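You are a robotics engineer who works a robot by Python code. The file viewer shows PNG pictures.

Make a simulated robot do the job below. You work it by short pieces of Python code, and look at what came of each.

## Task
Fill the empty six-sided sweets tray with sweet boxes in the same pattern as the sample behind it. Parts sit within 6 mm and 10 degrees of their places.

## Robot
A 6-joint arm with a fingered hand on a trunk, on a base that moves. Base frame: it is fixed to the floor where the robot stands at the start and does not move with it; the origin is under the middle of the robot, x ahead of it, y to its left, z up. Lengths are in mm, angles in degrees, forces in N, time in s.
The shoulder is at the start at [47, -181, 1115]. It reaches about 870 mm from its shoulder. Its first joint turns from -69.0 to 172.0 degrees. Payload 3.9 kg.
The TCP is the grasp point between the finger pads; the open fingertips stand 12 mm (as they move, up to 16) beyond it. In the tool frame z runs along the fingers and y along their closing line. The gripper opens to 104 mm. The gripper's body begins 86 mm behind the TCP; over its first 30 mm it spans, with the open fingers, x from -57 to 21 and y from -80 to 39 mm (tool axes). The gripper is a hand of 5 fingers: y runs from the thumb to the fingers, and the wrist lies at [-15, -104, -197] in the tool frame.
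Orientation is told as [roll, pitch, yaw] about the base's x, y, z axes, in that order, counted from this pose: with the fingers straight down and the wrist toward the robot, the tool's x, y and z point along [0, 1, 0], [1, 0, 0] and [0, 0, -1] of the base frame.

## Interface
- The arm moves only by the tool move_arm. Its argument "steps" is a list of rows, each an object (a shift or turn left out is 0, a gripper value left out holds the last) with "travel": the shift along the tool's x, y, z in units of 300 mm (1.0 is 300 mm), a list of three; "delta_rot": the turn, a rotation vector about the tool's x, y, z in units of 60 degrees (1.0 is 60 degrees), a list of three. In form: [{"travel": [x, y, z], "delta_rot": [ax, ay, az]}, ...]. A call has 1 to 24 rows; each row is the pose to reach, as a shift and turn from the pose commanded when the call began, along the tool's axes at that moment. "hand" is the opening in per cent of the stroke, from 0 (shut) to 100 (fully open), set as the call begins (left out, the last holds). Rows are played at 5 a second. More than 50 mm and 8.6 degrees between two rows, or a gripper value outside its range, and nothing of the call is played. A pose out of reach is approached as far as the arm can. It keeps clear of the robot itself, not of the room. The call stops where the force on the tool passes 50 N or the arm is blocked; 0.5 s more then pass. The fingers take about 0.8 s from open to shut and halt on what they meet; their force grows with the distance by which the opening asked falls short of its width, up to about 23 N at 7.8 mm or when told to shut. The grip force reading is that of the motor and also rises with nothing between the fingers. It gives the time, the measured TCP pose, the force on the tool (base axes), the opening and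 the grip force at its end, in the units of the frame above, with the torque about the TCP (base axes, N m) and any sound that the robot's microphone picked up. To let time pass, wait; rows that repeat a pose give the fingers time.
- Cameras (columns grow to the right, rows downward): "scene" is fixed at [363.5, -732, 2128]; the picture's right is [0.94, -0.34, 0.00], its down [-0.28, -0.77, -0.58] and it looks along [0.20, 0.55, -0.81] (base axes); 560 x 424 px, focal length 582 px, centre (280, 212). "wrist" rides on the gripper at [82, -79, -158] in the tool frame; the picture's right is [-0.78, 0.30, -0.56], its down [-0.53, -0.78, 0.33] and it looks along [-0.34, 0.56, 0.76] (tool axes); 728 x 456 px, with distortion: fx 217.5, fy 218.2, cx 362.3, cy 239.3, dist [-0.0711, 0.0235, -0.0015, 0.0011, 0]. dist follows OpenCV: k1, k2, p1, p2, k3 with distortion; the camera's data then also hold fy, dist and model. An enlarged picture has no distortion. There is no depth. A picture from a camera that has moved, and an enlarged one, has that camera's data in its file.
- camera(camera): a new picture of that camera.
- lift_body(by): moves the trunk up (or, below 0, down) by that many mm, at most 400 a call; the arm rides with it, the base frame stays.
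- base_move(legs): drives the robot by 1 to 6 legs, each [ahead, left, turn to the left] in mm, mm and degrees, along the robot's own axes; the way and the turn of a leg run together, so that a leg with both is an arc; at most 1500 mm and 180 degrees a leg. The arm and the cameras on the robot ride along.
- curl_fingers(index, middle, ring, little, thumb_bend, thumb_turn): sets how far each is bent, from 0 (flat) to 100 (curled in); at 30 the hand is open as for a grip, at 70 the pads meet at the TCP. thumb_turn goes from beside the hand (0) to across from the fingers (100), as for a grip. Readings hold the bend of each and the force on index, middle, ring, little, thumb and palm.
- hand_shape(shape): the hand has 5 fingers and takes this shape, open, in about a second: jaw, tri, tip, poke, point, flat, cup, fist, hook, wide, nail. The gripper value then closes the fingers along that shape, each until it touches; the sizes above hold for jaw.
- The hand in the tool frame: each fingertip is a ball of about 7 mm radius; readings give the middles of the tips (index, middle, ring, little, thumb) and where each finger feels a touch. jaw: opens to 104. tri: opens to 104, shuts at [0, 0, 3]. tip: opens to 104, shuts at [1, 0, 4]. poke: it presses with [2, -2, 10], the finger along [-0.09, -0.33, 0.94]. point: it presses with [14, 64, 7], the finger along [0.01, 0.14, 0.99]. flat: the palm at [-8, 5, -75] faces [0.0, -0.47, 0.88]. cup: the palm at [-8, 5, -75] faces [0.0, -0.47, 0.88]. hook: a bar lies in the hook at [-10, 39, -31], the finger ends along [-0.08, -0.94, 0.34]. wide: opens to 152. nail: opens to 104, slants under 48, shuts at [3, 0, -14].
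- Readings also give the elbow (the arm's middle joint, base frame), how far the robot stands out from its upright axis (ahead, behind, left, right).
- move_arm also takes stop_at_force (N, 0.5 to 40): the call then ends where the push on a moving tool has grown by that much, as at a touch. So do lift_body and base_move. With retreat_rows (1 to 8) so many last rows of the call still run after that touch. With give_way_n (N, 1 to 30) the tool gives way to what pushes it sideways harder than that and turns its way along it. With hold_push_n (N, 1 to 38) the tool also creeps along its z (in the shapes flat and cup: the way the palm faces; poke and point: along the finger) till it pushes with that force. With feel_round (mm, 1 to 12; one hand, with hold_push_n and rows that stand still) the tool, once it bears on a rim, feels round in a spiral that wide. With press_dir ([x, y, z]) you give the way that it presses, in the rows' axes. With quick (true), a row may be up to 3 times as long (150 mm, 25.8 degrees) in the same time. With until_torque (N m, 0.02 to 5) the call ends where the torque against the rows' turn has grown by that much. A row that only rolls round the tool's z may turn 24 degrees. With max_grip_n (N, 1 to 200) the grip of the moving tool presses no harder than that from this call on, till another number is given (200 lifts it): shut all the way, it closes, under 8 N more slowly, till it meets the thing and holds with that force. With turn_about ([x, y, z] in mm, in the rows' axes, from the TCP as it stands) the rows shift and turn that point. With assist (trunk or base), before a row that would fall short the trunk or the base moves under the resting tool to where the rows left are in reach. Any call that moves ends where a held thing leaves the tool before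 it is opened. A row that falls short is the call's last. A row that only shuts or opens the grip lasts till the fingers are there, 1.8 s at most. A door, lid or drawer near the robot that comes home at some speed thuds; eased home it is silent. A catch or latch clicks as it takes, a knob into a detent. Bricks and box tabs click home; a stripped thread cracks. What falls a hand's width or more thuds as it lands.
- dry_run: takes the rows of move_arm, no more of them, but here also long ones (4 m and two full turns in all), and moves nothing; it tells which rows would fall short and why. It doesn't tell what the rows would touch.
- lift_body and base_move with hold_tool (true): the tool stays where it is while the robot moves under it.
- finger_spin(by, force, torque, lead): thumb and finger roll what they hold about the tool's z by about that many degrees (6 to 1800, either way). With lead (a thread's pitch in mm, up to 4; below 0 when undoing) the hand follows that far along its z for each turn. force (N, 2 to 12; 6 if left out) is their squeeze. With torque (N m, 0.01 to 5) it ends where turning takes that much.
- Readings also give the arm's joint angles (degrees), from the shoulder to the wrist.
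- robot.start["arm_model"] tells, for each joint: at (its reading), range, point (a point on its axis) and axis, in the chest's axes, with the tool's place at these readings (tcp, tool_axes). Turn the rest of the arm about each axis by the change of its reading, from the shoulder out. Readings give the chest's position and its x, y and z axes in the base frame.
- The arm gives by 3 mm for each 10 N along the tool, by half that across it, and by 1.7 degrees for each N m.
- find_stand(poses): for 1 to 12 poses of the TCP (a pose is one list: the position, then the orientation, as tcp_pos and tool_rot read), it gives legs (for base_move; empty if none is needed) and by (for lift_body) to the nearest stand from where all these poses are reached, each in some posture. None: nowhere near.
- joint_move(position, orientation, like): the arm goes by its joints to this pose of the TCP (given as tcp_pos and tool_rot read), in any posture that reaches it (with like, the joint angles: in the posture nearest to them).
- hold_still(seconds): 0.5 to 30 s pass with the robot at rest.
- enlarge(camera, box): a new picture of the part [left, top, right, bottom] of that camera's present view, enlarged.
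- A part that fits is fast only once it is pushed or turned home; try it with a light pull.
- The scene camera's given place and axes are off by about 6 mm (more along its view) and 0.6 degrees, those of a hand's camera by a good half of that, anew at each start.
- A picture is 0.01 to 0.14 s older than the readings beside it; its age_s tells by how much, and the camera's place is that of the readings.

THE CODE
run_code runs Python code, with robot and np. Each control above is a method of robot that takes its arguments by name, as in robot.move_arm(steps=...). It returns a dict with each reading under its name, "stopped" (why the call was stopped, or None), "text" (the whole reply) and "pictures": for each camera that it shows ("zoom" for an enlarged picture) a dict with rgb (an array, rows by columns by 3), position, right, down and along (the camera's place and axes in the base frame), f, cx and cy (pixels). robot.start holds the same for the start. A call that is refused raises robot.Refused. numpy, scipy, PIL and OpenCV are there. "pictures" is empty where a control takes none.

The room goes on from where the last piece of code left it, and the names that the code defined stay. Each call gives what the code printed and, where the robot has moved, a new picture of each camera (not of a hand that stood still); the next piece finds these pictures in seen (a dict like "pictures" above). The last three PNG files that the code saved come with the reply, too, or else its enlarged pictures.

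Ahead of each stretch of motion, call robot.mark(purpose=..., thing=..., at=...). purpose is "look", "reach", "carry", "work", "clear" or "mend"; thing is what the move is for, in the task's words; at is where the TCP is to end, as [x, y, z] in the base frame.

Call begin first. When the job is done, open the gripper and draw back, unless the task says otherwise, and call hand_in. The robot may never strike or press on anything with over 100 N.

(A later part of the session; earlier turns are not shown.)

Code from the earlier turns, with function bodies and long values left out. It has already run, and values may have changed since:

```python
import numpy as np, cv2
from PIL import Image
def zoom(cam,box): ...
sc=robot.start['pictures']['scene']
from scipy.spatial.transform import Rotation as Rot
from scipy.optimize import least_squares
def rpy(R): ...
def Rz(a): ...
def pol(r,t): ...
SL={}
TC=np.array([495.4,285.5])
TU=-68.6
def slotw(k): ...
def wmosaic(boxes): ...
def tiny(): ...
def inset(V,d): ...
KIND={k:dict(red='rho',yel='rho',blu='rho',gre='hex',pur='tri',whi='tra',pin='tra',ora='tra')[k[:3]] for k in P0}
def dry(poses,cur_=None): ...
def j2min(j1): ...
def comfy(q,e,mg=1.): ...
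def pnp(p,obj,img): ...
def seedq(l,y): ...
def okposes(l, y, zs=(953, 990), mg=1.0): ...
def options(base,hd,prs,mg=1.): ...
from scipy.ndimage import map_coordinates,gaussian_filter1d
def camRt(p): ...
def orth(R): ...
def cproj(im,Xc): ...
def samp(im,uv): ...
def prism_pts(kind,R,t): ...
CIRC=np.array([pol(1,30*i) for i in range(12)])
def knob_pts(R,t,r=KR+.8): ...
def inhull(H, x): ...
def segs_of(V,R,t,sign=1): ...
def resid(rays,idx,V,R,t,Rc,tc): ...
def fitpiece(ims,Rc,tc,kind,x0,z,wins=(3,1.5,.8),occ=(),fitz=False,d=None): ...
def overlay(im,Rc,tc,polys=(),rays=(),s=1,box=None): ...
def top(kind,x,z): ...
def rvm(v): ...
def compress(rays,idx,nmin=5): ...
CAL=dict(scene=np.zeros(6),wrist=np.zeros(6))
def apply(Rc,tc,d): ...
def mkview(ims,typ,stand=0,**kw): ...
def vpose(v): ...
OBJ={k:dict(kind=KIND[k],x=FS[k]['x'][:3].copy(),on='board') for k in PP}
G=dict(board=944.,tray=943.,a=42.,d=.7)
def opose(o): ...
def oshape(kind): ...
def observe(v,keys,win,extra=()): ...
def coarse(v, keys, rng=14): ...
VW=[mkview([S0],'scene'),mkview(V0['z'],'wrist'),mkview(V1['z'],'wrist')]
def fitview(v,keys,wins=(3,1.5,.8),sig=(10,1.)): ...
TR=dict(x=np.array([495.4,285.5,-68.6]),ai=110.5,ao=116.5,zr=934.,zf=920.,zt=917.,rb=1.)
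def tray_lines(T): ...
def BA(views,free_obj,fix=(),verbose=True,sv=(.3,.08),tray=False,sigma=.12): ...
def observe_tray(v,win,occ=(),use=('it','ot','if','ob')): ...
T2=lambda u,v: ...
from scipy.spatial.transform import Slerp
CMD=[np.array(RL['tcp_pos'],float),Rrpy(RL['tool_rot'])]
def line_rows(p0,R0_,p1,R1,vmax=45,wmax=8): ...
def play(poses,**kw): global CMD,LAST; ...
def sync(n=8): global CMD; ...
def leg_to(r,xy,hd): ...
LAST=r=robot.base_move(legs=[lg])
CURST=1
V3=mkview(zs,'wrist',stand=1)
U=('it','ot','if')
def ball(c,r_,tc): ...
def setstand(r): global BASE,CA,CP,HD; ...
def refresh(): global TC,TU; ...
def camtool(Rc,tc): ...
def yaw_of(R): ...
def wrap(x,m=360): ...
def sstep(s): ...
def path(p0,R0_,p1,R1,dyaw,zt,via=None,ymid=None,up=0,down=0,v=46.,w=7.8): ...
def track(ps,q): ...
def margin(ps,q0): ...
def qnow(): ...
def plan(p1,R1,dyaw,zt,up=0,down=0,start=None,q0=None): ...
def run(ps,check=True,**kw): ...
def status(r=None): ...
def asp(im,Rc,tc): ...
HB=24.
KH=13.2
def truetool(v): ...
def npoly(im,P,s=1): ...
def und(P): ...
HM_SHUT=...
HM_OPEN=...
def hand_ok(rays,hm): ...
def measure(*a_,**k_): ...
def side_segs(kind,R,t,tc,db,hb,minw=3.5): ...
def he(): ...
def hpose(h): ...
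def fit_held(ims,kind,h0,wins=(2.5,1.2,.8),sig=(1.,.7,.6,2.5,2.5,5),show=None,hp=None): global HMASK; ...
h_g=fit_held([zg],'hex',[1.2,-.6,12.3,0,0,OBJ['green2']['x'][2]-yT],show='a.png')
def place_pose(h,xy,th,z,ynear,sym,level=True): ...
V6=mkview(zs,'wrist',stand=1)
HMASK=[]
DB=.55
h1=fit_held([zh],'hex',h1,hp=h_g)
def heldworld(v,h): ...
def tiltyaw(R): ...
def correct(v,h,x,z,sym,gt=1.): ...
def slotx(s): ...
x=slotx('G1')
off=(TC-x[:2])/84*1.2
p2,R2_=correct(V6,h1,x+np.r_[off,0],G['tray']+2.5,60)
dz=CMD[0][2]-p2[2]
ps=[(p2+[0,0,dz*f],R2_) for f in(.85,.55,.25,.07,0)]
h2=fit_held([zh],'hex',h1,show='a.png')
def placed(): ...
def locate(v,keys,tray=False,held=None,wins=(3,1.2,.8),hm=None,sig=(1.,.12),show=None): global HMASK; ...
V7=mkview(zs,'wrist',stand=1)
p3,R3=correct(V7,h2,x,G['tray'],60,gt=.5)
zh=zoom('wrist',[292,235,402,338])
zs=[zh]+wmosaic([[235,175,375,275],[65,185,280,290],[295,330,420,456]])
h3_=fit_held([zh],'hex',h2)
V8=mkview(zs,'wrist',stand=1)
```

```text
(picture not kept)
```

```python
print(LAST['text'])
h3_=fit_held([zh],'hex',h3_,show='a.png')
zc=zoom('scene',[165,110,257,180]);Rc,tc=vpose(VW[0]);tl=tray_lines(TR)
Image.fromarray(overlay(zc,Rc,tc,[top('hex',x,G['tray']),np.array([tl['ot',i][0] for i in range(6)])],s=2)).save('b.png')
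```

```text
time_s: 23.0
tcp_pos: [552.7, 347.3, 955.0]
tool_rot: [0.4, -2.7, 85.3]
ft_force: [-0.8, -0.5, -1.6]
ft_torque: [0.01, 0.0, 0.01]
gripper_width: 8.6
grasp_force: 9.4
shape: tip
bend: [67.0, 100.0, 100.0, 100.0, 66.0, 100.0]
finger forces: [8.5, 0.0, 0.0, 0.0, 8.5, 0.0]
fingertips: [[1.9, 9.9, 4.5], [-8.8, -2.1, -57.8], [-24.8, -4.1, -65.1], [-36.7, -6.1, -70.3], [0.6, -12.3, 2.8]]
touch: [[2.9, 5.9, 5.1], -, -, -, [2.0, -7.1, 3.4]]
joint angles: [46.4, -3.6, 0.0, 55.4, 10.7, -64.1, -20.1]
elbow: [383.3, -28.1, 1128.2]
joints allow a turn about the tool's z of: [80.0, -30.0]
trunk travel left (down, up): [-439.0, 19.0]
robot x, y, heading: [120.1, -201.9, 64.9]
stands out: [725.0, 296.0, 294.0, 284.0]
chest position: [111.9, -227.0, 1334.7]
chest axes: [[0.4269, 0.9043, -0.0033], [-0.9043, 0.4269, 0.0018], [0.003, 0.0022, 1.0]]
held [  2.14  -1.97  12.    -1.29   3.03 152.09] +- [0.13 0.16 0.46 0.61 0.34 0.3 ] edges [np.int64(0), np.int64(3), np.int64(4), np.int64(5)] [np.int64(0), np.int64(5)] res 2.0
at 23 s; pictures: a.png, b.png
```

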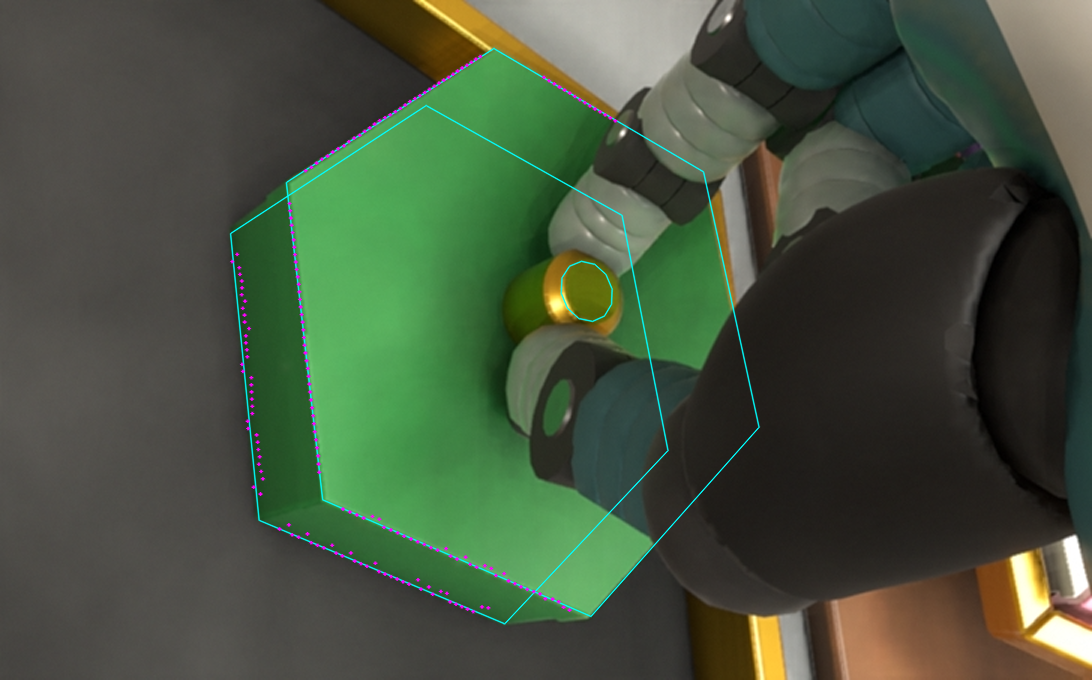

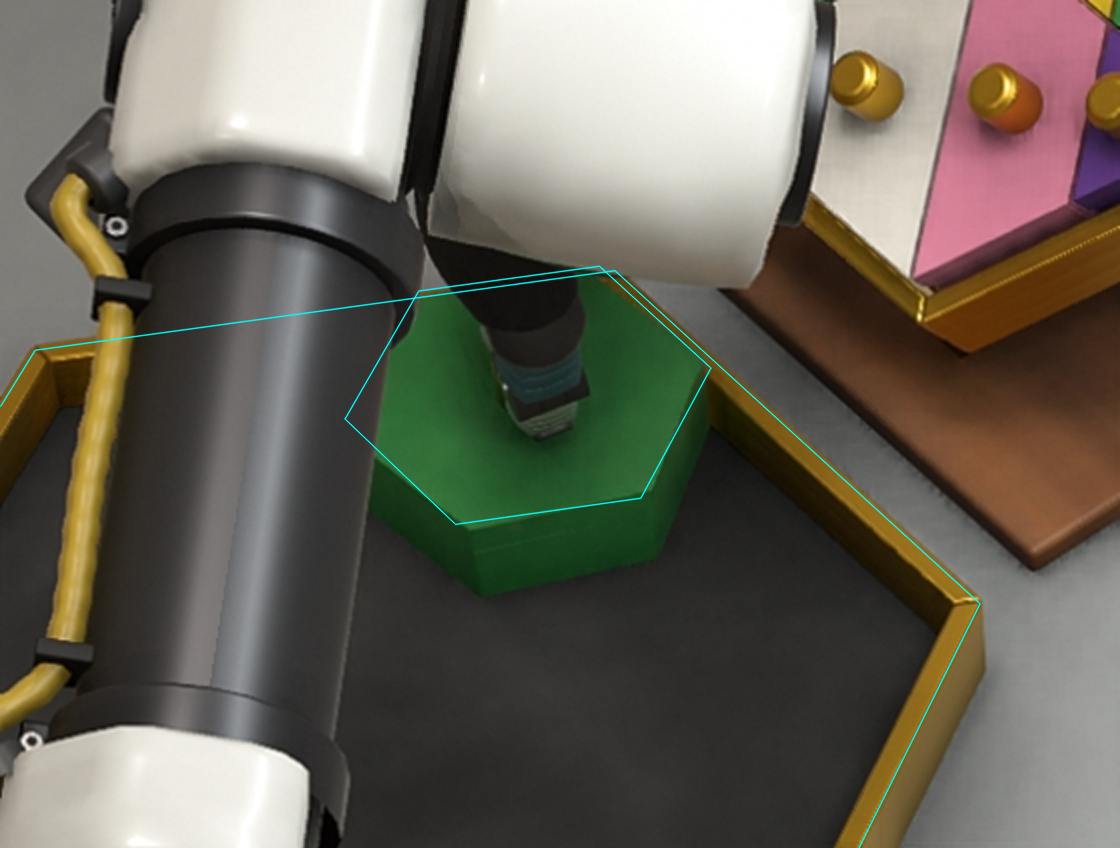

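```python
robot.mark(purpose='mend',thing='green six-sided sweet box',at=[552,347,954])
p4,R4=correct(V8,h3_,x,G['tray'],60,gt=0)
sl=Slerp([0,1],Rot.from_matrix([CMD[1],R4]))
play([((CMD[0]+p4)/2+[0,0,.5],sl(.5).as_matrix()),(p4,R4)]);status()
def tray_boxes(v0=None,near=None):
    return [[235,175,375,275],[65,185,280,290],[295,330,420,456]]
zh=zoom('wrist',[292,235,402,338])
zs=[zh]+wmosaic(tray_boxes())
h4=fit_held([zh],'hex',h3_)
V9=mkview(zs,'wrist',stand=1);locate(V9,[],tray=True,held=('hex',h4))
correct(V9,h4,x,G['tray'],60);tiny()
```

```text
held at [548.8  344.64 942.34] yaw err 5.60 tilt [-0.45 -0.81] xy err [-0.72 -0.11] true-cmd [-0.8  -0.91  0.2 ] [0.25 0.35 0.08]
t 23.9 cmd [552.78 346.65 954.09] [ 0.2  -3.   79.56] | read-cmd [0.02 1.05 2.11] | cam-cmd [-1.06 -0.22  0.8 ] [-0.   -0.01 -0.16] | F [-0.2, -0.8, -0.3] w 8.0 g 10.0 tips [1.9, 9.9, 4.5] [0.3, -12.4, 3.4]
held [  2.11  -2.06  12.64  -0.62   3.14 149.83] +- [0.14 0.2  0.56 0.59 0.41 0.32] edges [np.int64(0), np.int64(3), np.int64(4), np.int64(5)] [np.int64(0), np.int64(5)] res 2.0
locate n 16 mad 0.06 d [-0.02 -0.23 -0.07 -0.01 -0.02 -0.06] bad []
held at [549.19 345.58 942.27] yaw err -2.45 tilt [-0.24 -0.4 ] xy err [-0.33  0.82] true-cmd [-1.22 -0.1   0.9 ] [-0.02  0.03 -0.11]
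at 24 s; pictures: scene, wrist, t.png
```

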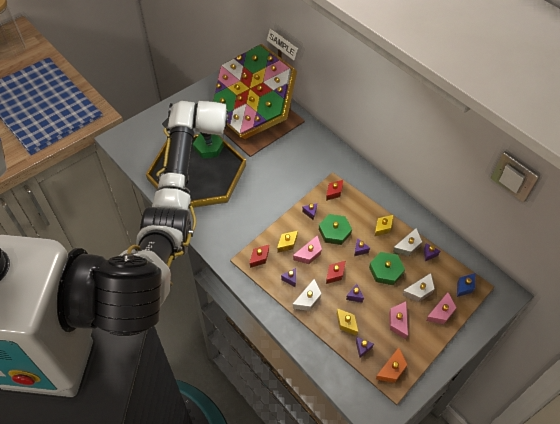

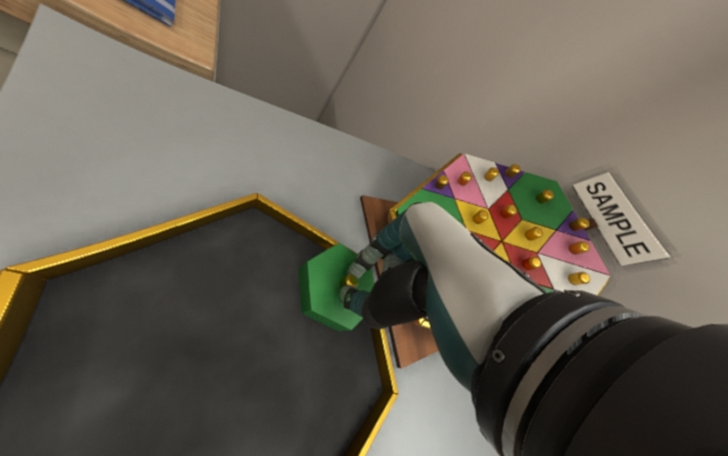

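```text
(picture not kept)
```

```python
p5,R5=correct(V9,h4,x,G['tray'],60,gt=0)
r=play([(p5,R5)],hand=10,max_grip_n=200);print(r['text']);status()
zh=zoom('wrist',[292,235,402,338])
zs=[zh]+wmosaic(tray_boxes())
h5=fit_held([zh],'hex',h4,wins=(3.5,2,1.2,.8))
V10=mkview(zs,'wrist',stand=1);locate(V10,[],tray=True,held=('hex',h5))
correct(V10,h5,x,G['tray'],60);tiny()
```

```text
held at [549.19 345.58 942.27] yaw err -2.45 tilt [-0.24 -0.4 ] xy err [-0.33  0.82] true-cmd [-1.22 -0.1   0.9 ] [-0.02  0.03 -0.11]
time_s: 24.4
tcp_pos: [552.2, 345.5, 954.8]
tool_rot: [0.2, -3.0, 82.1]
ft_force: [-1.1, 0.6, -0.6]
ft_torque: [0.01, -0.03, 0.03]
gripper_width: 9.8
grasp_force: 0.0
shape: tip
bend: [65.0, 100.0, 100.0, 100.0, 65.0, 100.0]
finger forces: [0.8, 0.0, 0.0, 0.1, 0.6, 0.1]
fingertips: [[0.8, 11.8, 3.2], [-8.8, -2.1, -57.8], [-24.8, -4.1, -65.1], [-36.7, -6.1, -70.3], [0.5, -14.2, 2.4]]
touch: [[1.3, 5.9, 4.4], -, -, -, [1.3, -6.9, 3.5]]
joint angles: [45.5, -4.2, 0.0, 56.6, 7.7, -63.3, -16.4]
elbow: [378.0, -26.2, 1127.9]
joints allow a turn about the tool's z of: [80.0, -30.0]
trunk travel left (down, up): [-439.0, 19.0]
robot x, y, heading: [120.1, -201.9, 64.9]
stands out: [723.0, 296.0, 294.0, 284.0]
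chest position: [112.0, -227.0, 1334.7]
chest axes: [[0.4269, 0.9043, -0.0033], [-0.9043, 0.4269, 0.0018], [0.0031, 0.0022, 1.0]]
t 24.4 cmd [553.06 345.93 954.05] [ 0.2  -3.   82.01] | read-cmd [-0.86 -0.43  0.75] | cam-cmd [ 0.37 -1.67  0.65] [-0.07  0.12 -0.07] | F [-1.1, 0.6, -0.6] w 9.8 g 0.0 tips [0.8, 11.8, 3.2] [0.5, -14.2, 2.4]
held [  1.79  -1.67  13.18  -0.83   2.66 147.  ] +- [0.15 0.2  0.56 0.61 0.43 0.36] edges [np.int64(0), np.int64(3), np.int64(4), np.int64(5)] [np.int64(0), np.int64(5)] res 3.0
locate n 16 mad 0.14 d [0.52 0.11 4.07 0.03 0.11 0.09] bad [("('tray', ('if', 1, 1))", 0.8), ("('tray', ('if', 3, 1))", 0.5), ("('tray', ('ot', 1, 1))", 0.9), ("('tray', ('ot', 3, 1))", 0.6)]
held at [553.88 345.88 938.94] yaw err -2.89 tilt [ 0.24 -0.77] xy err [4.36 1.13] true-cmd [ 2.76  0.67 -1.87] [-0.1   0.   -0.16]
at 24 s; pictures: scene, wrist, t.png
```

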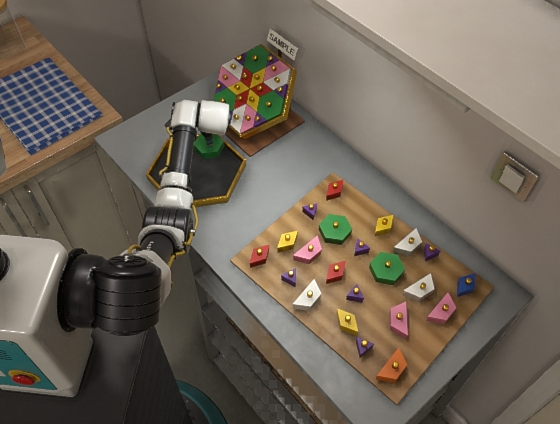

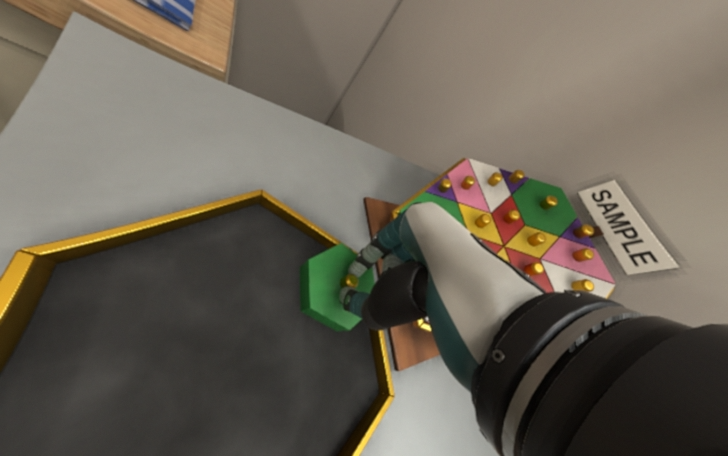

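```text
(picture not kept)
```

```python
_locate=locate
import io,contextlib
def vscore(v,keys,tray):
    Rc,tc=vpose(v);tl=tray_lines(TR);s=0
    for k in list(keys)+(['tray'] if tray else []):
        sg=None if k=='tray' else segs_of(oshape(OBJ[k]['kind']),*opose(OBJ[k]))
        for i,r_,w_ in v['obs'][k]:
            A,B_,rr=(tl[i[:2]][0],tl[i[:2]][1],tl[i[:2]][2]*i[2]) if k=='tray' else (sg[i][0],sg[i][1],0)
            n=np.cross(Rc@r_,B_-A);n/=np.linalg.norm(n);s+=w_*np.exp(-(((A-tc)@n+rr)/.25)**2)
    return s-.25*(v['d'][:3]**2).sum()
def locate(v,keys,tray=False,held=None,hm=None,show=None,starts=((1.2,1.,.7),(2.2,1.2,.7))):
    best=None;d0=v['d'].copy()
    for wins in starts:
        v['d']=d0.copy();b=io.StringIO()
        try:
            with contextlib.redirect_stdout(b):_locate(v,keys,tray,held,wins,hm,show=show)
        except Exception as ex: print('locate fail',repr(ex));continue
        s=vscore(v,keys,tray)
        if best is None or s>best[0]:best=(s,v['d'].copy(),dict(v['obs']),b.getvalue())
    v['d']=best[1];v['obs']=best[2];print('score %.1f'%best[0],best[3].strip())
zh=zoom('wrist',[292,235,402,338])
zs=[zh]+wmosaic(tray_boxes())
h5=fit_held([zh],'hex',h5,show='a.png')
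V10=mkview(zs,'wrist',stand=1);locate(V10,[],tray=True,held=('hex',h5),show='b.png')
correct(V10,h5,x,G['tray'],60);
```

```text
held [  1.7   -1.52  13.6   -0.68   2.39 147.03] +- [0.14 0.19 0.53 0.61 0.42 0.36] edges [np.int64(0), np.int64(3), np.int64(4), np.int64(5)] [np.int64(0), np.int64(5)] res 2.8
score 8.4 locate n 16 mad 0.11 d [0.05 0.16 2.03 0.09 0.11 0.3 ] bad []
held at [552.57 345.07 939.71] yaw err -2.96 tilt [ 0.66 -0.53] xy err [3.05 0.32] true-cmd [ 1.36 -0.34 -0.68] [ 0.04 -0.11 -0.28]
at 24 s; pictures: a.png, b.png
```

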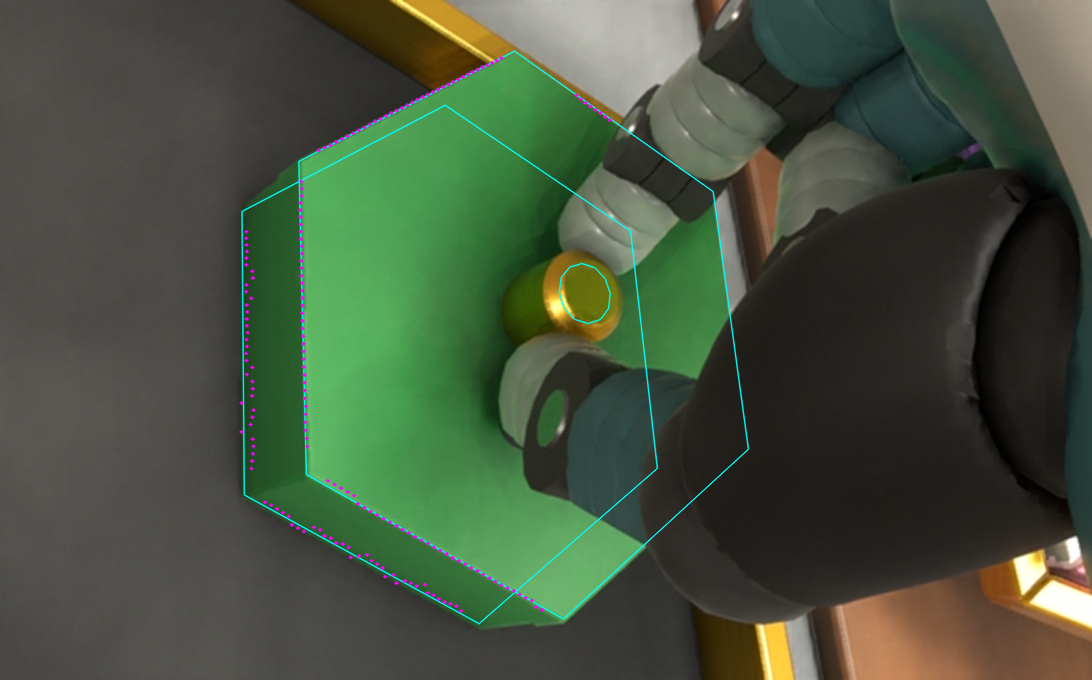

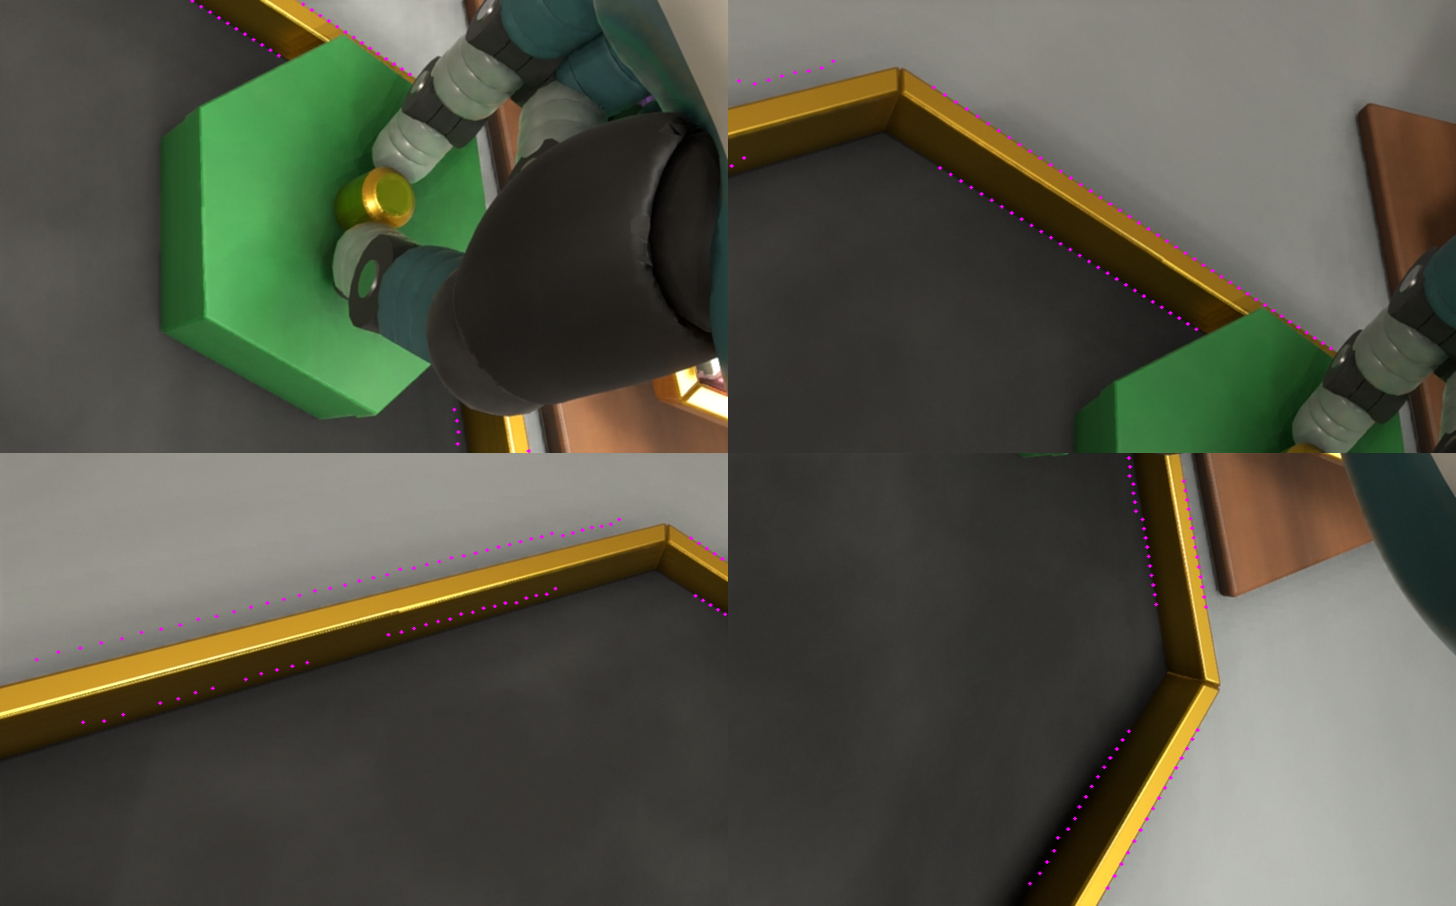

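```python
zc=zoom('scene',[140,125,252,212]);Rc,tc=vpose(VW[0]);tl=tray_lines(TR)
Image.fromarray(overlay(zc,Rc,tc,[top('hex',x,G['tray']),np.array([tl['ot',i][0] for i in range(6)])],s=2.5)).save('b.png')
for v in(V8,V9,V10):print([ (z['position'],np.round(z['right'],4),z['age_s']) for z in v['ims'][:2]])
Rc,tc=apply(V10['R'],V10['t'],CAL['wrist'])
Image.fromarray(np.vstack([overlay(z,Rc,tc,[np.array([tl['ot',i][0] for i in range(6)])]) for z in V10['ims'][1:3]])).save('a.png')
```

```text
[(array([ 464.1,  266.5, 1109.8]), array([0.8 , 0.2 , 0.56]), 0.031), (array([ 464.1,  266.5, 1109.8]), array([0.8 , 0.2 , 0.56]), 0.031)]
[(array([ 455.6,  275.7, 1108.8]), array([0.81, 0.12, 0.57]), 0.017), (array([ 455.6,  275.7, 1108.8]), array([0.81, 0.12, 0.57]), 0.017)]
[(array([ 460.4,  269.7, 1108.7]), array([0.81, 0.16, 0.57]), 0.036), (array([ 460.4,  269.7, 1108.7]), array([0.81, 0.16, 0.57]), 0.036)]
at 24 s; pictures: b.png, a.png
```

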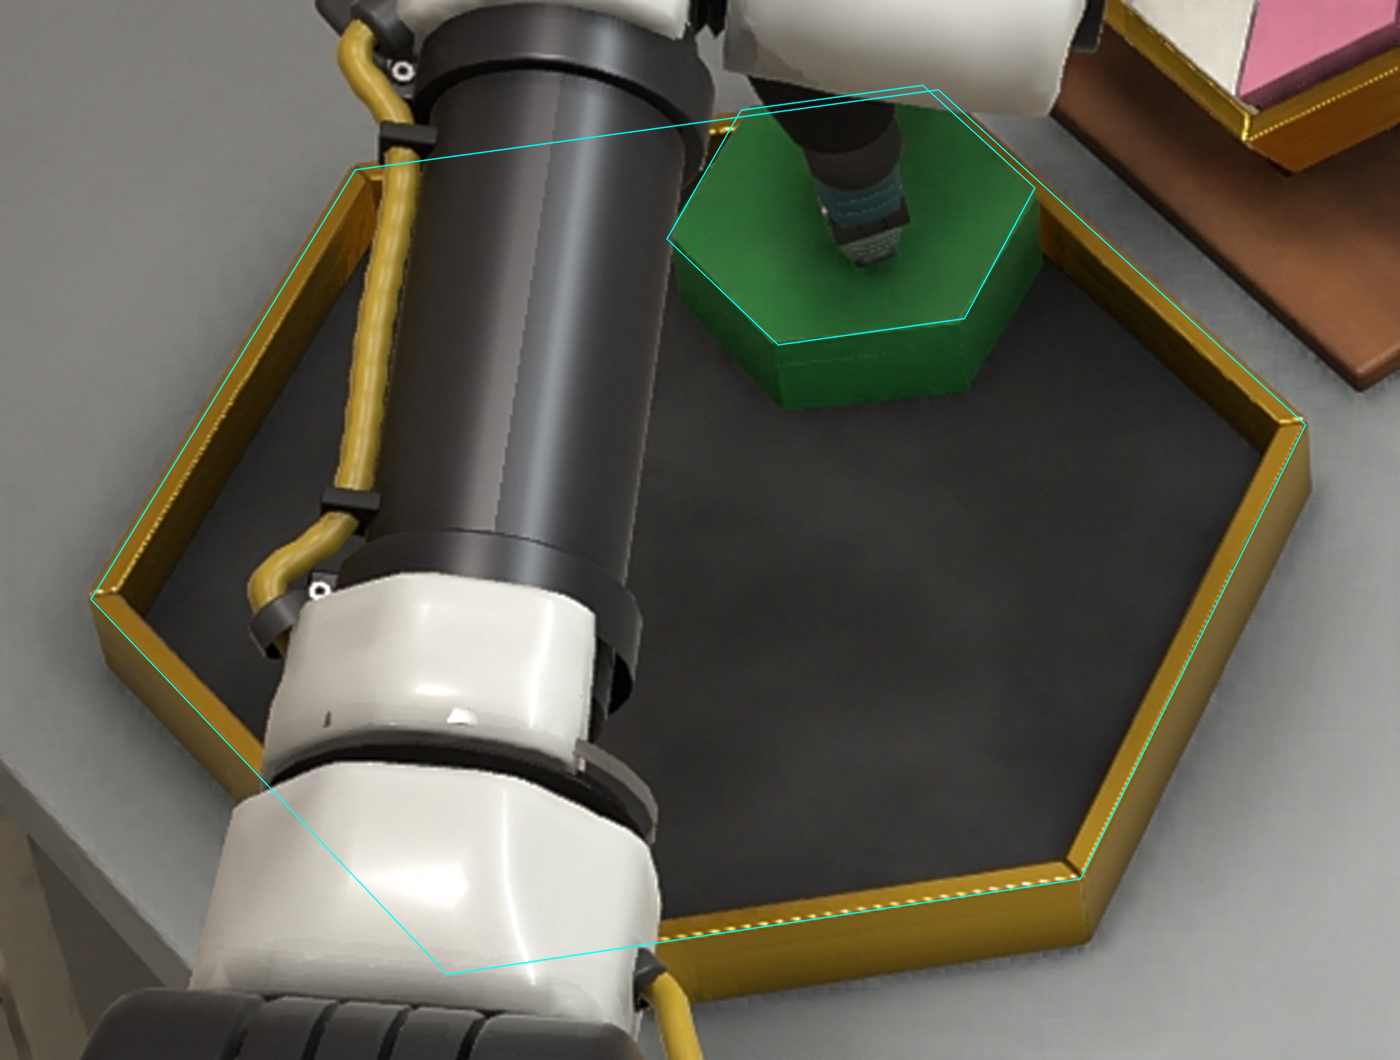

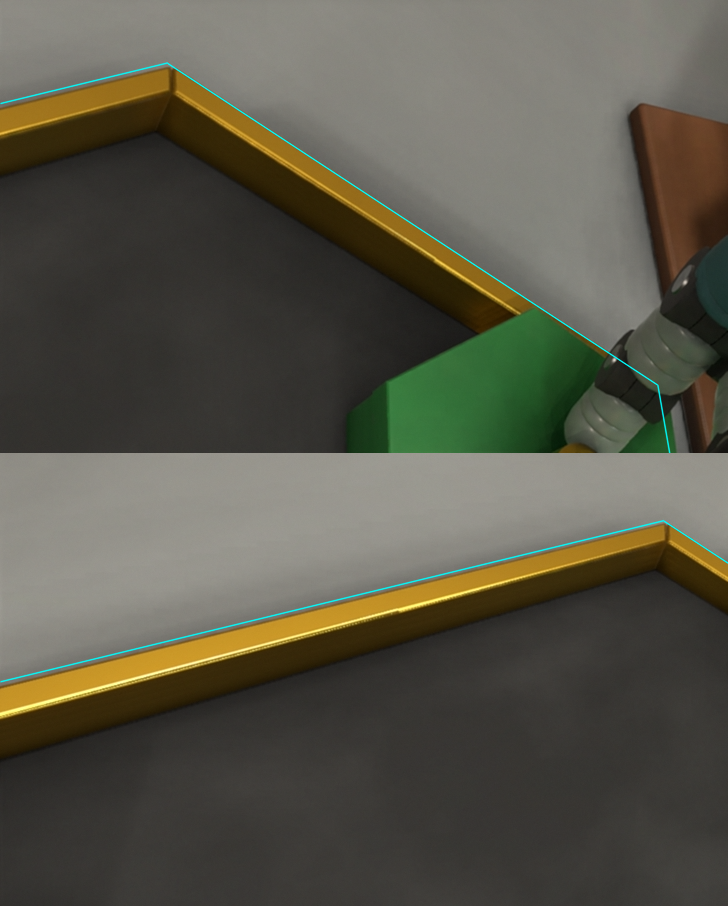

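```python
def measure_gold(ims,Rc,tc,segs,win,occ=(),step=2.5,gmin=2.):
    out=[];idx=[];X=[];T=[];Nn=[];I=[]
    for i,(A,B_,N) in enumerate(segs):
        Ln=np.linalg.norm(B_-A);s=np.arange(2,Ln-2,step)
        X+=[A+np.outer(s/Ln,B_-A)];T+=[np.tile((B_-A)/Ln,(len(s),1))];Nn+=[np.tile(N,(len(s),1))];I+=[np.full(len(s),i)]
    X=(np.vstack(X)-tc)@Rc;T=np.vstack(T)@Rc;Nn=np.vstack(Nn)@Rc;I=np.concatenate(I);keep=X[:,2]>20
    for H in occ:
        Hc=(H-tc)@Rc
        if Hc[:,2].min()<10:continue
        for o in(-win-1.2,0,1.5):
            Y=X+o*Nn;keep&=~inhull(Hc[:,:2]/Hc[:,2:],Y[:,:2]/Y[:,2:])
    done=~keep
    for im in sorted(ims,key=lambda m:-m['f']):
        h,w=im['rgb'].shape[:2];uv=cproj(im,X);tv=cproj(im,X+T)-uv;nv=cproj(im,X+Nn)-uv
        tu=tv/np.linalg.norm(tv,axis=1)[:,None];nu=np.c_[tu[:,1],-tu[:,0]];k=(nv*nu).sum(1);nu*=np.sign(k)[:,None];k=np.abs(k);m=(win+1)*k+6
        sel=np.where(~done&(uv[:,0]>m)&(uv[:,0]<w-m)&(uv[:,1]>m)&(uv[:,1]<h-m))[0]
        if not len(sel):continue
        done[sel]=True;ds=.5;W_=win*np.median(k[sel])+1;S=np.arange(-W_-5,W_+5,ds)
        Gd=uv[sel,None,None]+S[None,:,None,None]*nu[sel,None,None]+(np.linspace(-.5,.5,5)*step)[None,None,:,None]*tv[sel,None,None]
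        c=samp(im,Gd).mean(2);y=c[...,0]-c[...,2];g=gaussian_filter1d(y,1.6,axis=1,order=1)/ds
        for n_,j in enumerate(sel):
            gg=g[n_];pk=np.where((gg[1:-1]>gg[:-2])&(gg[1:-1]>=gg[2:]))[0]+1;pk=pk[(np.abs(S[pk])<=W_)&(gg[pk]>gmin)]
            pk=np.array([b for b in pk if abs(y[n_,max(b-7,0)])<12+.12*c[n_,max(b-7,0),0] and c[n_,min(b+6,len(S)-1),1]>c[n_,min(b+6,len(S)-1),2]+4],int)
            if not len(pk):continue
            b=pk[gg[pk]>.45*gg[pk].max()][0];dd=0.5*(gg[b-1]-gg[b+1])/(gg[b-1]-2*gg[b]+gg[b+1]);u=uv[j]+nu[j]*(S[b]+dd*ds)
            out.append([(u[0]-im['cx'])/im['f'],(u[1]-im['cy'])/im['f'],1]);idx.append(I[j])
    rays,idx=np.array(out).reshape(-1,3),np.array(idx,int)
    if len(idx) and HMASK:m=hand_ok(rays,HMASK);rays,idx=rays[m],idx[m]
    return rays,idx
def observe_tray(v,win,occ=(),use=U):
    Rc,tc=vpose(v);tl=tray_lines(TR);segs=[];keys=[]
    for (nm,i),(A,B_,r_) in tl.items():
        if nm not in use:continue
        No=np.r_[pol(1,TR['x'][2]+60*i+30),0];mid=(A+B_)/2;dv=tc-mid;side=(dv@No)/dv[2]
        if nm=='it' and side<0.06:continue
        if nm=='ot' and side>-0.06:continue
        if nm=='if' and side>-0.2:continue
        e=(B_-A)/np.linalg.norm(B_-A);n=np.cross(-dv,e);n/=np.linalg.norm(n)
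        sd={'it':-No+[0,0,1],'ot':No+[0,0,1],'if':No}[nm];sg=1 if n@sd>0 else -1;m=e*(6 if nm!='if' else 14)
        segs.append((A+m+r_*sg*n,B_-m+r_*sg*n,No if nm!='ot' else -No));keys.append((nm,i,sg))
    rays,idx=measure_gold(v['ims'],Rc,tc,segs,win,occ=occ)
    v['obs']['tray']=[(keys[i],ry,w) for i,ry,w in compress(rays,idx)] if len(idx) else [];v['trays']=rays
V10['d'][:]=0;locate(V10,[],tray=True,held=('hex',h5),starts=((3,1.5,.8),))
for v,h in((V8,h3_),(V9,h4)):VW.append(v)
VW.append(V10)
for v,h in((VW[0],None),(V3,None),(V6,h1),(V7,h2),(V8,h3_),(V9,h4),(V10,h5)):
    HMASK=HM_SHUT if h is not None else []
    observe_tray(v,1.,occ=[] if h is None else [prism_pts('hex',*heldworld(v,h)[:2])])
HMASK=[]
bk=lambda:[k for k in OBJ if OBJ[k]['on']=='board']
OBJ['green2']=dict(kind='hex',x=np.array([852.,16.,141.6]),on='board')
for rb in(.5,1.5,1.):
    TR['rb']=rb;rows,r_=BA(VW,bk(),tray=True,verbose=False,sv=(.9,.12));e=np.array([y for x_,y in zip(rows,r_) if x_[1]=='tray']);print(rb,np.sqrt(np.mean(np.minimum(e**2,.16))),{k:round(float(TR[k]),2) for k in('ai','ao','zr','zf')})
rows,r_=BA(VW,bk(),tray=True,verbose=2,sv=(.9,.12));OBJ['green2']['on']='gone';G['gone']=G['board']
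G['tray']=TR['zf']+24;refresh();x=slotx('G1')
correct(V10,h5,x,G['tray'],60);tiny()
```

```text
score 8.3 locate n 16 mad 0.13 d [-0.58 -1.42 -0.42  0.04 -0.04  0.03] bad []
0.5 0.0546112347143799 {'ai': 109.87, 'ao': 115.48, 'zr': 934.76, 'zf': 919.05}
1.5 0.048221690857240686 {'ai': 109.8, 'ao': 115.56, 'zr': 935.36, 'zf': 919.21}
1.0 0.05123147843325125 {'ai': 109.83, 'ao': 115.52, 'zr': 935.07, 'zf': 919.13}
rows 984 mad 0.05634314283267372 p95 0.2301641530705008
('cal', 'scene') [ 3.18  1.81  4.67  0.05  0.09 -0.63] +- [1.96 1.01 2.44 0.03 0.08 0.11]
('cal', 'wrist') [ 5.28 -2.82 -4.49 -0.38  0.21  0.14] +- [0.73 0.62 0.78 0.09 0.07 0.11]
('g',) [942.65 942.22  41.92   0.61] +- [ 1.06 20.    0.08  0.01]
('tray',) [498.08 278.87 -68.34 109.83 115.52 935.07 919.13 911.  ] +- [ 0.75  0.67  0.14  0.21  0.23  1.06  1.08 20.  ]
('st', 0) [-2.64 -0.85  0.33] +- [1.43 1.47 0.09]
('v', 0) [ 0.  0.  0.  0.  0. -0.] +- [0.01 0.01 0.01 0.   0.   0.  ]
('v', 1) [-0.18  0.71  0.27  0.02 -0.07  0.02] +- [0.47 0.51 0.41 0.05 0.05 0.06]
('v', 2) [-0.87  0.68  0.72 -0.05 -0.    0.08] +- [0.55 0.53 0.57 0.06 0.05 0.06]
('v', 3) [-0.19 -0.6   0.6   0.08 -0.01 -0.03] +- [0.49 0.52 0.42 0.05 0.05 0.06]
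('v', 4) [ 0.81 -0.65  0.43 -0.07 -0.06  0.04] +- [0.52 0.47 0.47 0.05 0.05 0.05]
('v', 5) [ 0.97  0.89 -0.81  0.03  0.06 -0.06] +- [0.53 0.58 0.46 0.07 0.07 0.05]
('v', 6) [ 0.02 -0.8   0.47 -0.01  0.09 -0.01] +- [0.53 0.57 0.49 0.08 0.07 0.06]
('v', 7) [-0.03 -0.21 -0.26 -0.05 -0.   -0.03] +- [0.52 0.5  0.4  0.08 0.1  0.07]
('v', 8) [-0.09  0.35 -0.54 -0.05 -0.01 -0.  ] +- [0.52 0.49 0.42 0.09 0.1  0.07]
('v', 9) [-0.27  0.18  0.09  0.01 -0.   -0.01] +- [0.52 0.49 0.42 0.09 0.1  0.07]
('v', 10) [ 0.38 -0.01 -0.16 -0.01  0.04 -0.03] +- [0.52 0.48 0.42 0.09 0.1  0.07]
('v', 11) [-0.05 -1.17 -0.29  0.06 -0.    0.05] +- [0.52 0.48 0.42 0.09 0.1  0.07]
held at [550.84 344.68 941.68] yaw err -2.71 tilt [ 0.48 -0.58] xy err [ 0.66 -0.08] true-cmd [-0.39 -0.69  1.29] [-0.03  0.06 -0.08]
at 24 s; pictures: t.png
```

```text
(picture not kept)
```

```python
def iscol(c,cls):
    R_,G_,B_=c[...,0],c[...,1],c[...,2];m=np.maximum(c.max(-1),1)
    if cls=='gre':return (G_>R_*1.15)&(G_>B_*1.1)&(G_>25)
    if cls=='red':return (R_>G_*1.6)&(R_>B_*1.6)&(G_<B_*1.5+14)&(R_>35)
    if cls=='yel':return (R_>B_*1.6)&(G_>B_*1.45)&(G_>R_*.66)&(R_>60)
    if cls=='pin':return (R_>G_*1.12)&(B_>G_*.98)&(R_>B_)&(R_>60)
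    if cls=='pur':return (B_>G_*1.15)&(R_>G_*1.05)&(B_>R_*.9)&(B_>25)
    if cls=='whi':return (c.min(-1)>.74*m)&(m>85)
    return np.ones(c.shape[:-1],bool)
def measure(ims,Rc,tc,segs,win,occ=(),step=1.5,inner=1.0,minc=14,cls=None,last=False):
    out=[];idx=[];X=[];T=[];Nn=[];I=[]
    for i,(A,B_,N) in enumerate(segs):
        Ln=np.linalg.norm(B_-A);s=np.arange(2.5+win*.5,Ln-2.5-win*.5+1e-6,step)
        X+=[A+np.outer(s/Ln,B_-A)];T+=[np.tile((B_-A)/Ln,(len(s),1))];Nn+=[np.tile(N,(len(s),1))];I+=[np.full(len(s),i)]
    X=(np.vstack(X)-tc)@Rc;T=np.vstack(T)@Rc;Nn=np.vstack(Nn)@Rc;I=np.concatenate(I);keep=X[:,2]>20
    for H in occ:
        Hc=(H-tc)@Rc
        if Hc[:,2].min()<10:continue
        for o in(.6,-inner-.3):
            Y=X+o*Nn;keep&=~inhull(Hc[:,:2]/Hc[:,2:],Y[:,:2]/Y[:,2:])
    done=~keep
    for im in sorted(ims,key=lambda m:-m['f']):
        h,w=im['rgb'].shape[:2];uv=cproj(im,X);tv=cproj(im,X+T)-uv;nv=cproj(im,X+Nn)-uv
        tu=tv/np.linalg.norm(tv,axis=1)[:,None];nu=np.c_[tu[:,1],-tu[:,0]];k=(nv*nu).sum(1);nu*=np.sign(k)[:,None];k=np.abs(k);m=(win+inner+1)*k+4
        sel=np.where(~done&(uv[:,0]>m)&(uv[:,0]<w-m)&(uv[:,1]>m)&(uv[:,1]<h-m))[0]
        if not len(sel):continue
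        done[sel]=True;km=np.median(k[sel]);ds=.5;W_=win*km+1;dl=max(2.5,0.55*inner*km);S=np.arange(-W_-dl-2,W_+dl+2,ds)
        Gd=uv[sel,None,None]+S[None,:,None,None]*nu[sel,None,None]+(np.linspace(-.6,.6,5)*step)[None,None,:,None]*tv[sel,None,None]
        c=samp(im,Gd).mean(2);g=np.linalg.norm(gaussian_filter1d(c,1.6,axis=1,order=1),axis=2)/ds;nd=int(round(dl/ds));cm=iscol(c,cls)
        for n_,j in enumerate(sel):
            gg=g[n_];pk=np.where((gg[1:-1]>gg[:-2])&(gg[1:-1]>=gg[2:]))[0]+1;pk=pk[(np.abs(S[pk])<=W_)&(gg[pk]>minc/4)]
            if not len(pk) or not cm[n_,:3].all():continue
            ref=c[n_,:4].mean(0);ii=np.maximum(pk-nd,0);din=np.linalg.norm(c[n_,ii]-ref,axis=1);tol=14+0.12*np.linalg.norm(ref)
            okk=cm[n_,ii]&((din<1.3*tol)|last)
            if not okk.any():continue
            sc_=np.sqrt(gg[pk])*(1 if last else np.exp(-(din/tol)**2))
            b=pk[okk&(sc_>(.999 if last else 0.6)*sc_[okk].max())][0];dd=0.5*(gg[b-1]-gg[b+1])/(gg[b-1]-2*gg[b]+gg[b+1]);u=uv[j]+nu[j]*(S[b]+dd*ds)
            out.append([(u[0]-im['cx'])/im['f'],(u[1]-im['cy'])/im['f'],1]);idx.append(I[j])
    rays,idx=np.array(out).reshape(-1,3),np.array(idx,int)
    if len(idx) and HMASK:m=hand_ok(rays,HMASK);rays,idx=rays[m],idx[m]
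    return rays,idx
def observe(v,keys,win,extra=()):
    Rc,tc=vpose(v)
    for k in keys:
        o=OBJ[k];R,t=opose(o);occ=[knob_pts(R,t)]+list(extra)
        for k2,o2 in OBJ.items():
            if k2!=k and o2['on']==o['on'] and np.linalg.norm(o2['x'][:2]-o['x'][:2])<90:occ.append(knob_pts(*opose(o2)))
        rays,idx=measure(v['ims'],Rc,tc,segs_of(oshape(o['kind']),R,t),win,occ=occ,cls=k[:3])
        v['obs'][k]=compress(rays,idx) if len(idx) else []
def scene_zoom(X,half=46):
    Rc,tc=vpose(VW[0]);u=cproj(sc,((np.array(X)-tc)@Rc)[None])[0]
    x0=int(np.clip(u[0]-half,0,560-2*half));hh=int(half*424/560);y0=int(np.clip(u[1]-hh,0,424-2*hh))
    return zoom('scene',[x0,y0,x0+2*half,y0+2*hh])
def fit_held(ims,key,h0,wins=(2.5,1.2,.8),sig=(1.,.7,.6,2.5,2.5,5),show=None,hp=None,v=None,zs_=None,floor=None,quiet=False):
    global HMASK,HINFO
    kind=KIND[key];cls=key[:3];h=np.array(h0,float);V=oshape(kind);Vb=inset(V,DB);hp=h.copy() if hp is None else np.array(hp,float)
    cams=[(ims,)+he()+(HM_SHUT,.12)];occw=[]
    if v is not None:
        _,_,RT,pT=heldworld(v,h)
        if zs_ is not None:Rs_,ts_=vpose(VW[0]);cams.append(([zs_],RT.T@Rs_,RT.T@(ts_-pT),[],.2))
    for w in wins:
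        R,t=hpose(h);obs=[];shw=[]
        for im_,Rc,tc,hm,s_ in cams:
            HMASK=hm;r1,i1=measure(im_,Rc,tc,segs_of(V,R,t),w,occ=[knob_pts(R,t)],step=1.,cls=cls);c1=compress(r1,i1,6) if len(i1) else []
            sg,ii=side_segs(kind,R,t,tc,DB,HB);c2=[];r2=np.zeros((0,3))
            zb=1e9 if v is None else (pT+RT@t)[2]-HB
            if sg and w<2 and zb>G['tray']+1:
                r2,i2=measure(im_,Rc,tc,sg,w+.4,inner=.6,minc=10,step=1.,cls=cls,last=True)
                if len(i2):c2=compress(r2,np.array(ii)[i2],8)
            obs+=[(c1,0,Rc,tc,s_),(c2,1,Rc,tc,.3)];shw.append([r1,r2])
        obs=[(np.array([a_[1] for a_ in c]),np.array([a_[0] for a_ in c]),np.array([a_[2] for a_ in c])/s_,b,Rc,tc) for c,b,Rc,tc,s_ in obs if c]
        Rp,tp=hpose(hp);kp=tp+Rp[:,2]*9
        def f(x):
            R,t=hpose(x);o=[resid(ry,ix,Vb if b else V,R,t-R[:,2]*HB*b,Rc,tc)*wt for ry,ix,wt,b,Rc,tc in obs]
            fl=[] if floor is None else np.r_[((pT+RT@t)[2]-floor)/.2,(RT@R)[:2,2]/.006]
            return np.r_[np.concatenate(o) if o else [],(t+R[:,2]*9-kp)/sig[:3],(x[3:]-hp[3:])/sig[3:],fl]
        s=least_squares(f,h,loss='soft_l1' if w>1 else 'cauchy',f_scale=2.5);h=s.x
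    sd=np.sqrt(np.diag(np.linalg.inv(s.jac.T@s.jac)));n=sum(len(o[0]) for o in obs)
    HINFO=dict(sd=sd,score=np.exp(-(s.fun[:n]/2)**2).sum(),n=n)
    if not quiet:print('held',h,'+-',sd,'edges',[(o[3],o[1][::2].tolist()) for o in obs],'res',np.abs(s.fun[:n]).max().round(1) if n else None)
    HMASK=[];R,t=hpose(h)
    if show:
        P_=[np.c_[V,np.zeros(len(V))]@R.T+t,np.c_[Vb,np.full(len(V),-HB)]@R.T+t,np.c_[CIRC*4.2,np.full(12,KH)]@R.T+t]
        o=[overlay(c[0][0],c[1],c[2],P_,rr,s=1.5) for c,rr in zip(cams,shw)]
        o=[o[0][:,100:950]]+[np.pad(i_[:,120:720],((0,o[0].shape[0]-i_.shape[0]),(0,0),(0,0))) for i_ in o[1:]]
        Image.fromarray(np.hstack(o)).save(show)
    return h
zc=scene_zoom(np.r_[x[:2],943])
h5=fit_held([zh],'green2',h5,v=V10,zs_=zc,show='a.png');correct(V10,h5,x,G['tray'],60)
h5=fit_held([zh],'green2',h5,v=V10,zs_=zc,floor=G['tray']);correct(V10,h5,x,G['tray'],60);
```

```text
held [  1.99  -2.05  12.51  -0.08   2.89 147.16] +- [0.07 0.1  0.18 0.27 0.18 0.25] edges [(0, [0, 1, 3, 4, 5]), (0, [0, 1, 2, 4, 5])] res 1.1
held at [550.47 344.13 942.75] yaw err -2.57 tilt [0.07 0.08] xy err [ 0.29 -0.62] true-cmd [-0.39 -0.69  1.29] [-0.03  0.06 -0.08]
held [  2.03  -2.13  12.33  -0.1    2.93 147.12] +- [0.07 0.09 0.14 0.21 0.16 0.25] edges [(0, [0, 1, 3, 4, 5]), (0, [0, 1, 2, 4, 5])] res 0.9
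held at [550.41 344.06 942.92] yaw err -2.60 tilt [0.03 0.06] xy err [ 0.23 -0.7 ] true-cmd [-0.39 -0.69  1.29] [-0.03  0.06 -0.08]
at 24 s; pictures: a.png
```

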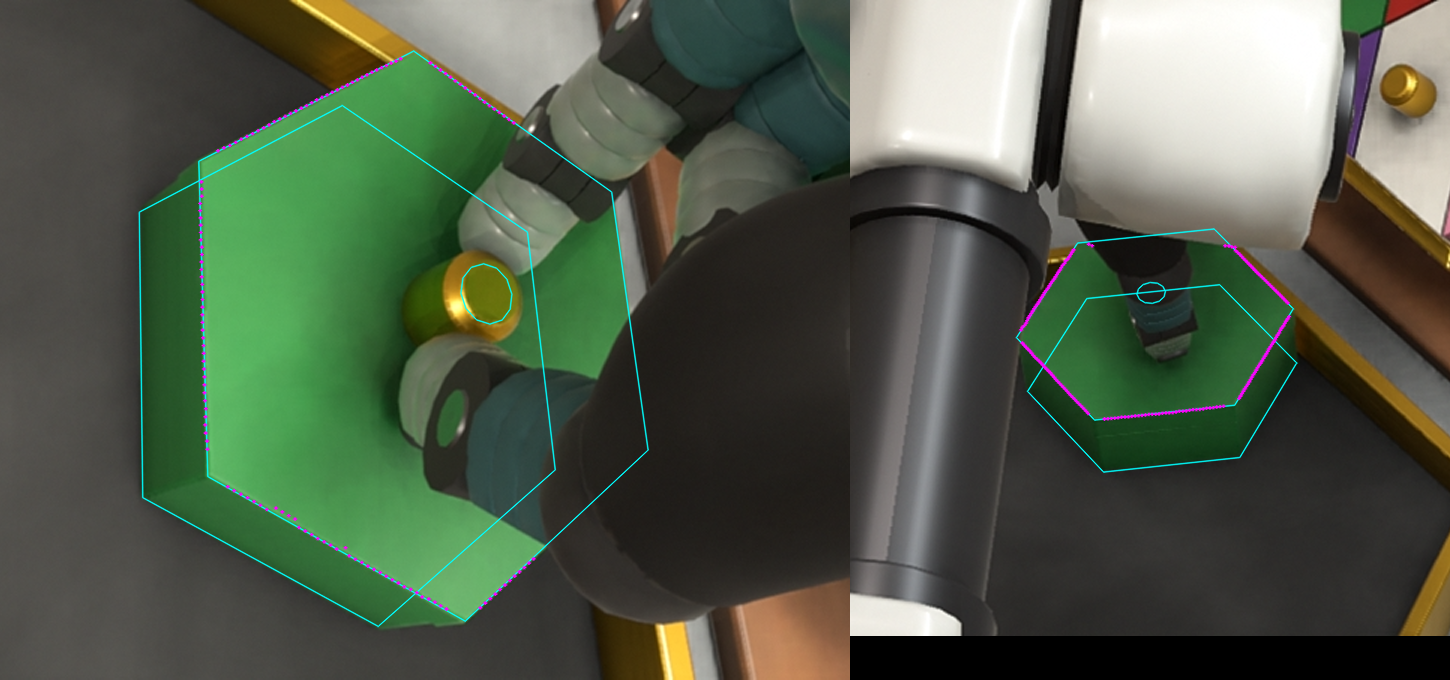

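```python
G['tray']=942.75
def look_tray(key,h,floor=None,show=None,boxes=None,hp=None,keep=True,wins=(2.5,1.2,.8),tray=True):
    zh=zoom('wrist',[292,235,402,338] if KIND[key] in('hex','tra') else [300,245,400,325])
    v=mkview([zh],'wrist',stand=CURST);prime(v)
    v['ims']+=wmosaic(auto_boxes(v,h,key) if boxes is None else boxes)
    near=[k for k in placed() if np.linalg.norm(OBJ[k]['x'][:2]-CMD[0][:2])<150]
    locate(v,near,tray=tray,held=(KIND[key],h),starts=((1.5,1.,.7),(3,1.5,.7)),show='b.png' if show==2 else None)
    zc=scene_zoom(heldworld(v,h)[1])
    h=fit_held([zh],key,h,v=v,zs_=zc,floor=floor,show='a.png' if show else None,hp=hp,wins=wins)
    if keep:
        global OFF;OFF=heldworld(v,h)[3]-CMD[0]
    v['zc']=zc
    return v,h
OFF=np.array([-.4,-.7,.8])
def prime(v):
    # start from the mean of the camera's reading and the commanded pose
    Rc,tc=vpose(v);Rh,th=he();RT=Rc@Rh.T;pT=tc-RT@th;e=CMD[0]+OFF-pT
    if np.linalg.norm(e)<5:v['d'][:3]=.5*e@Rc
v,h=None,h5
p6,R6=correct(V10,h5,x,G['tray'],60,gt=0);p6[2]=CMD[0][2]-.2
play([(p6,R6)]);status();print(LAST['finger forces'])
v,h=look_tray('green2',h5,floor=G['tray'],boxes=tray_boxes());correct(v,h,x,G['tray'],60);tiny()
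```

```text
held at [550.41 344.06 942.92] yaw err -2.60 tilt [0.03 0.06] xy err [ 0.23 -0.7 ] true-cmd [-0.39 -0.69  1.29] [-0.03  0.06 -0.08]
t 24.9 cmd [552.77 346.73 953.85] [ 0.2  -3.   84.61] | read-cmd [-0.07 -0.73  0.55] | cam-cmd [-0.1  -1.1   0.21] [ 0.06  0.15 -0.22] | F [0.1, -0.6, 1.3] w 10.2 g 0.0 tips [0.8, 11.8, 3.2] [1.0, -14.1, 2.2]
[0.4, 0.1, 0.0, 0.0, 2.1, 0.0]
score 15.7 locate n 16 mad 0.01 d [ 0.73 -0.2  -0.35  0.01  0.04 -0.  ] bad []
held [  2.18  -2.39  12.21  -0.41   3.04 144.57] +- [0.08 0.09 0.14 0.23 0.16 0.27] edges [(0, [0, 1, 3, 4, 5]), (0, [0, 1, 2, 3, 4, 5])] res 4.2
held at [550.73 344.25 942.58] yaw err -2.70 tilt [-0.18 -0.16] xy err [ 0.55 -0.51] true-cmd [ 0.36 -0.93  1.04] [ 0.03  0.12 -0.22]
at 25 s; pictures: scene, wrist, t.png
```

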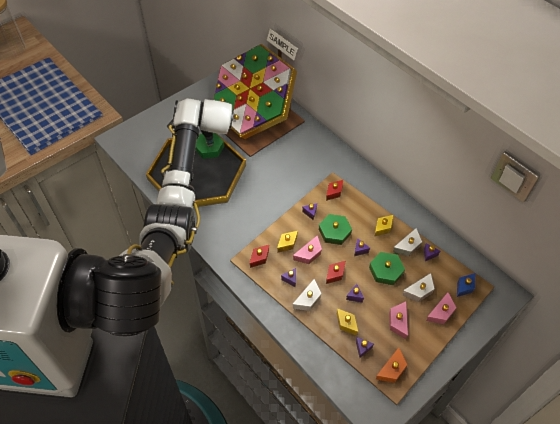

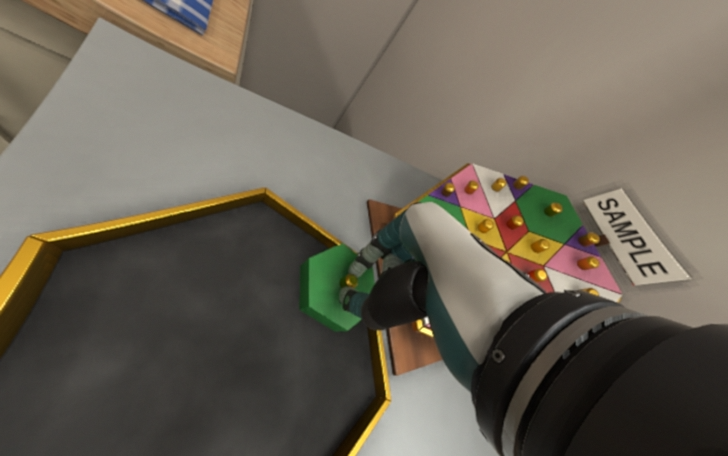

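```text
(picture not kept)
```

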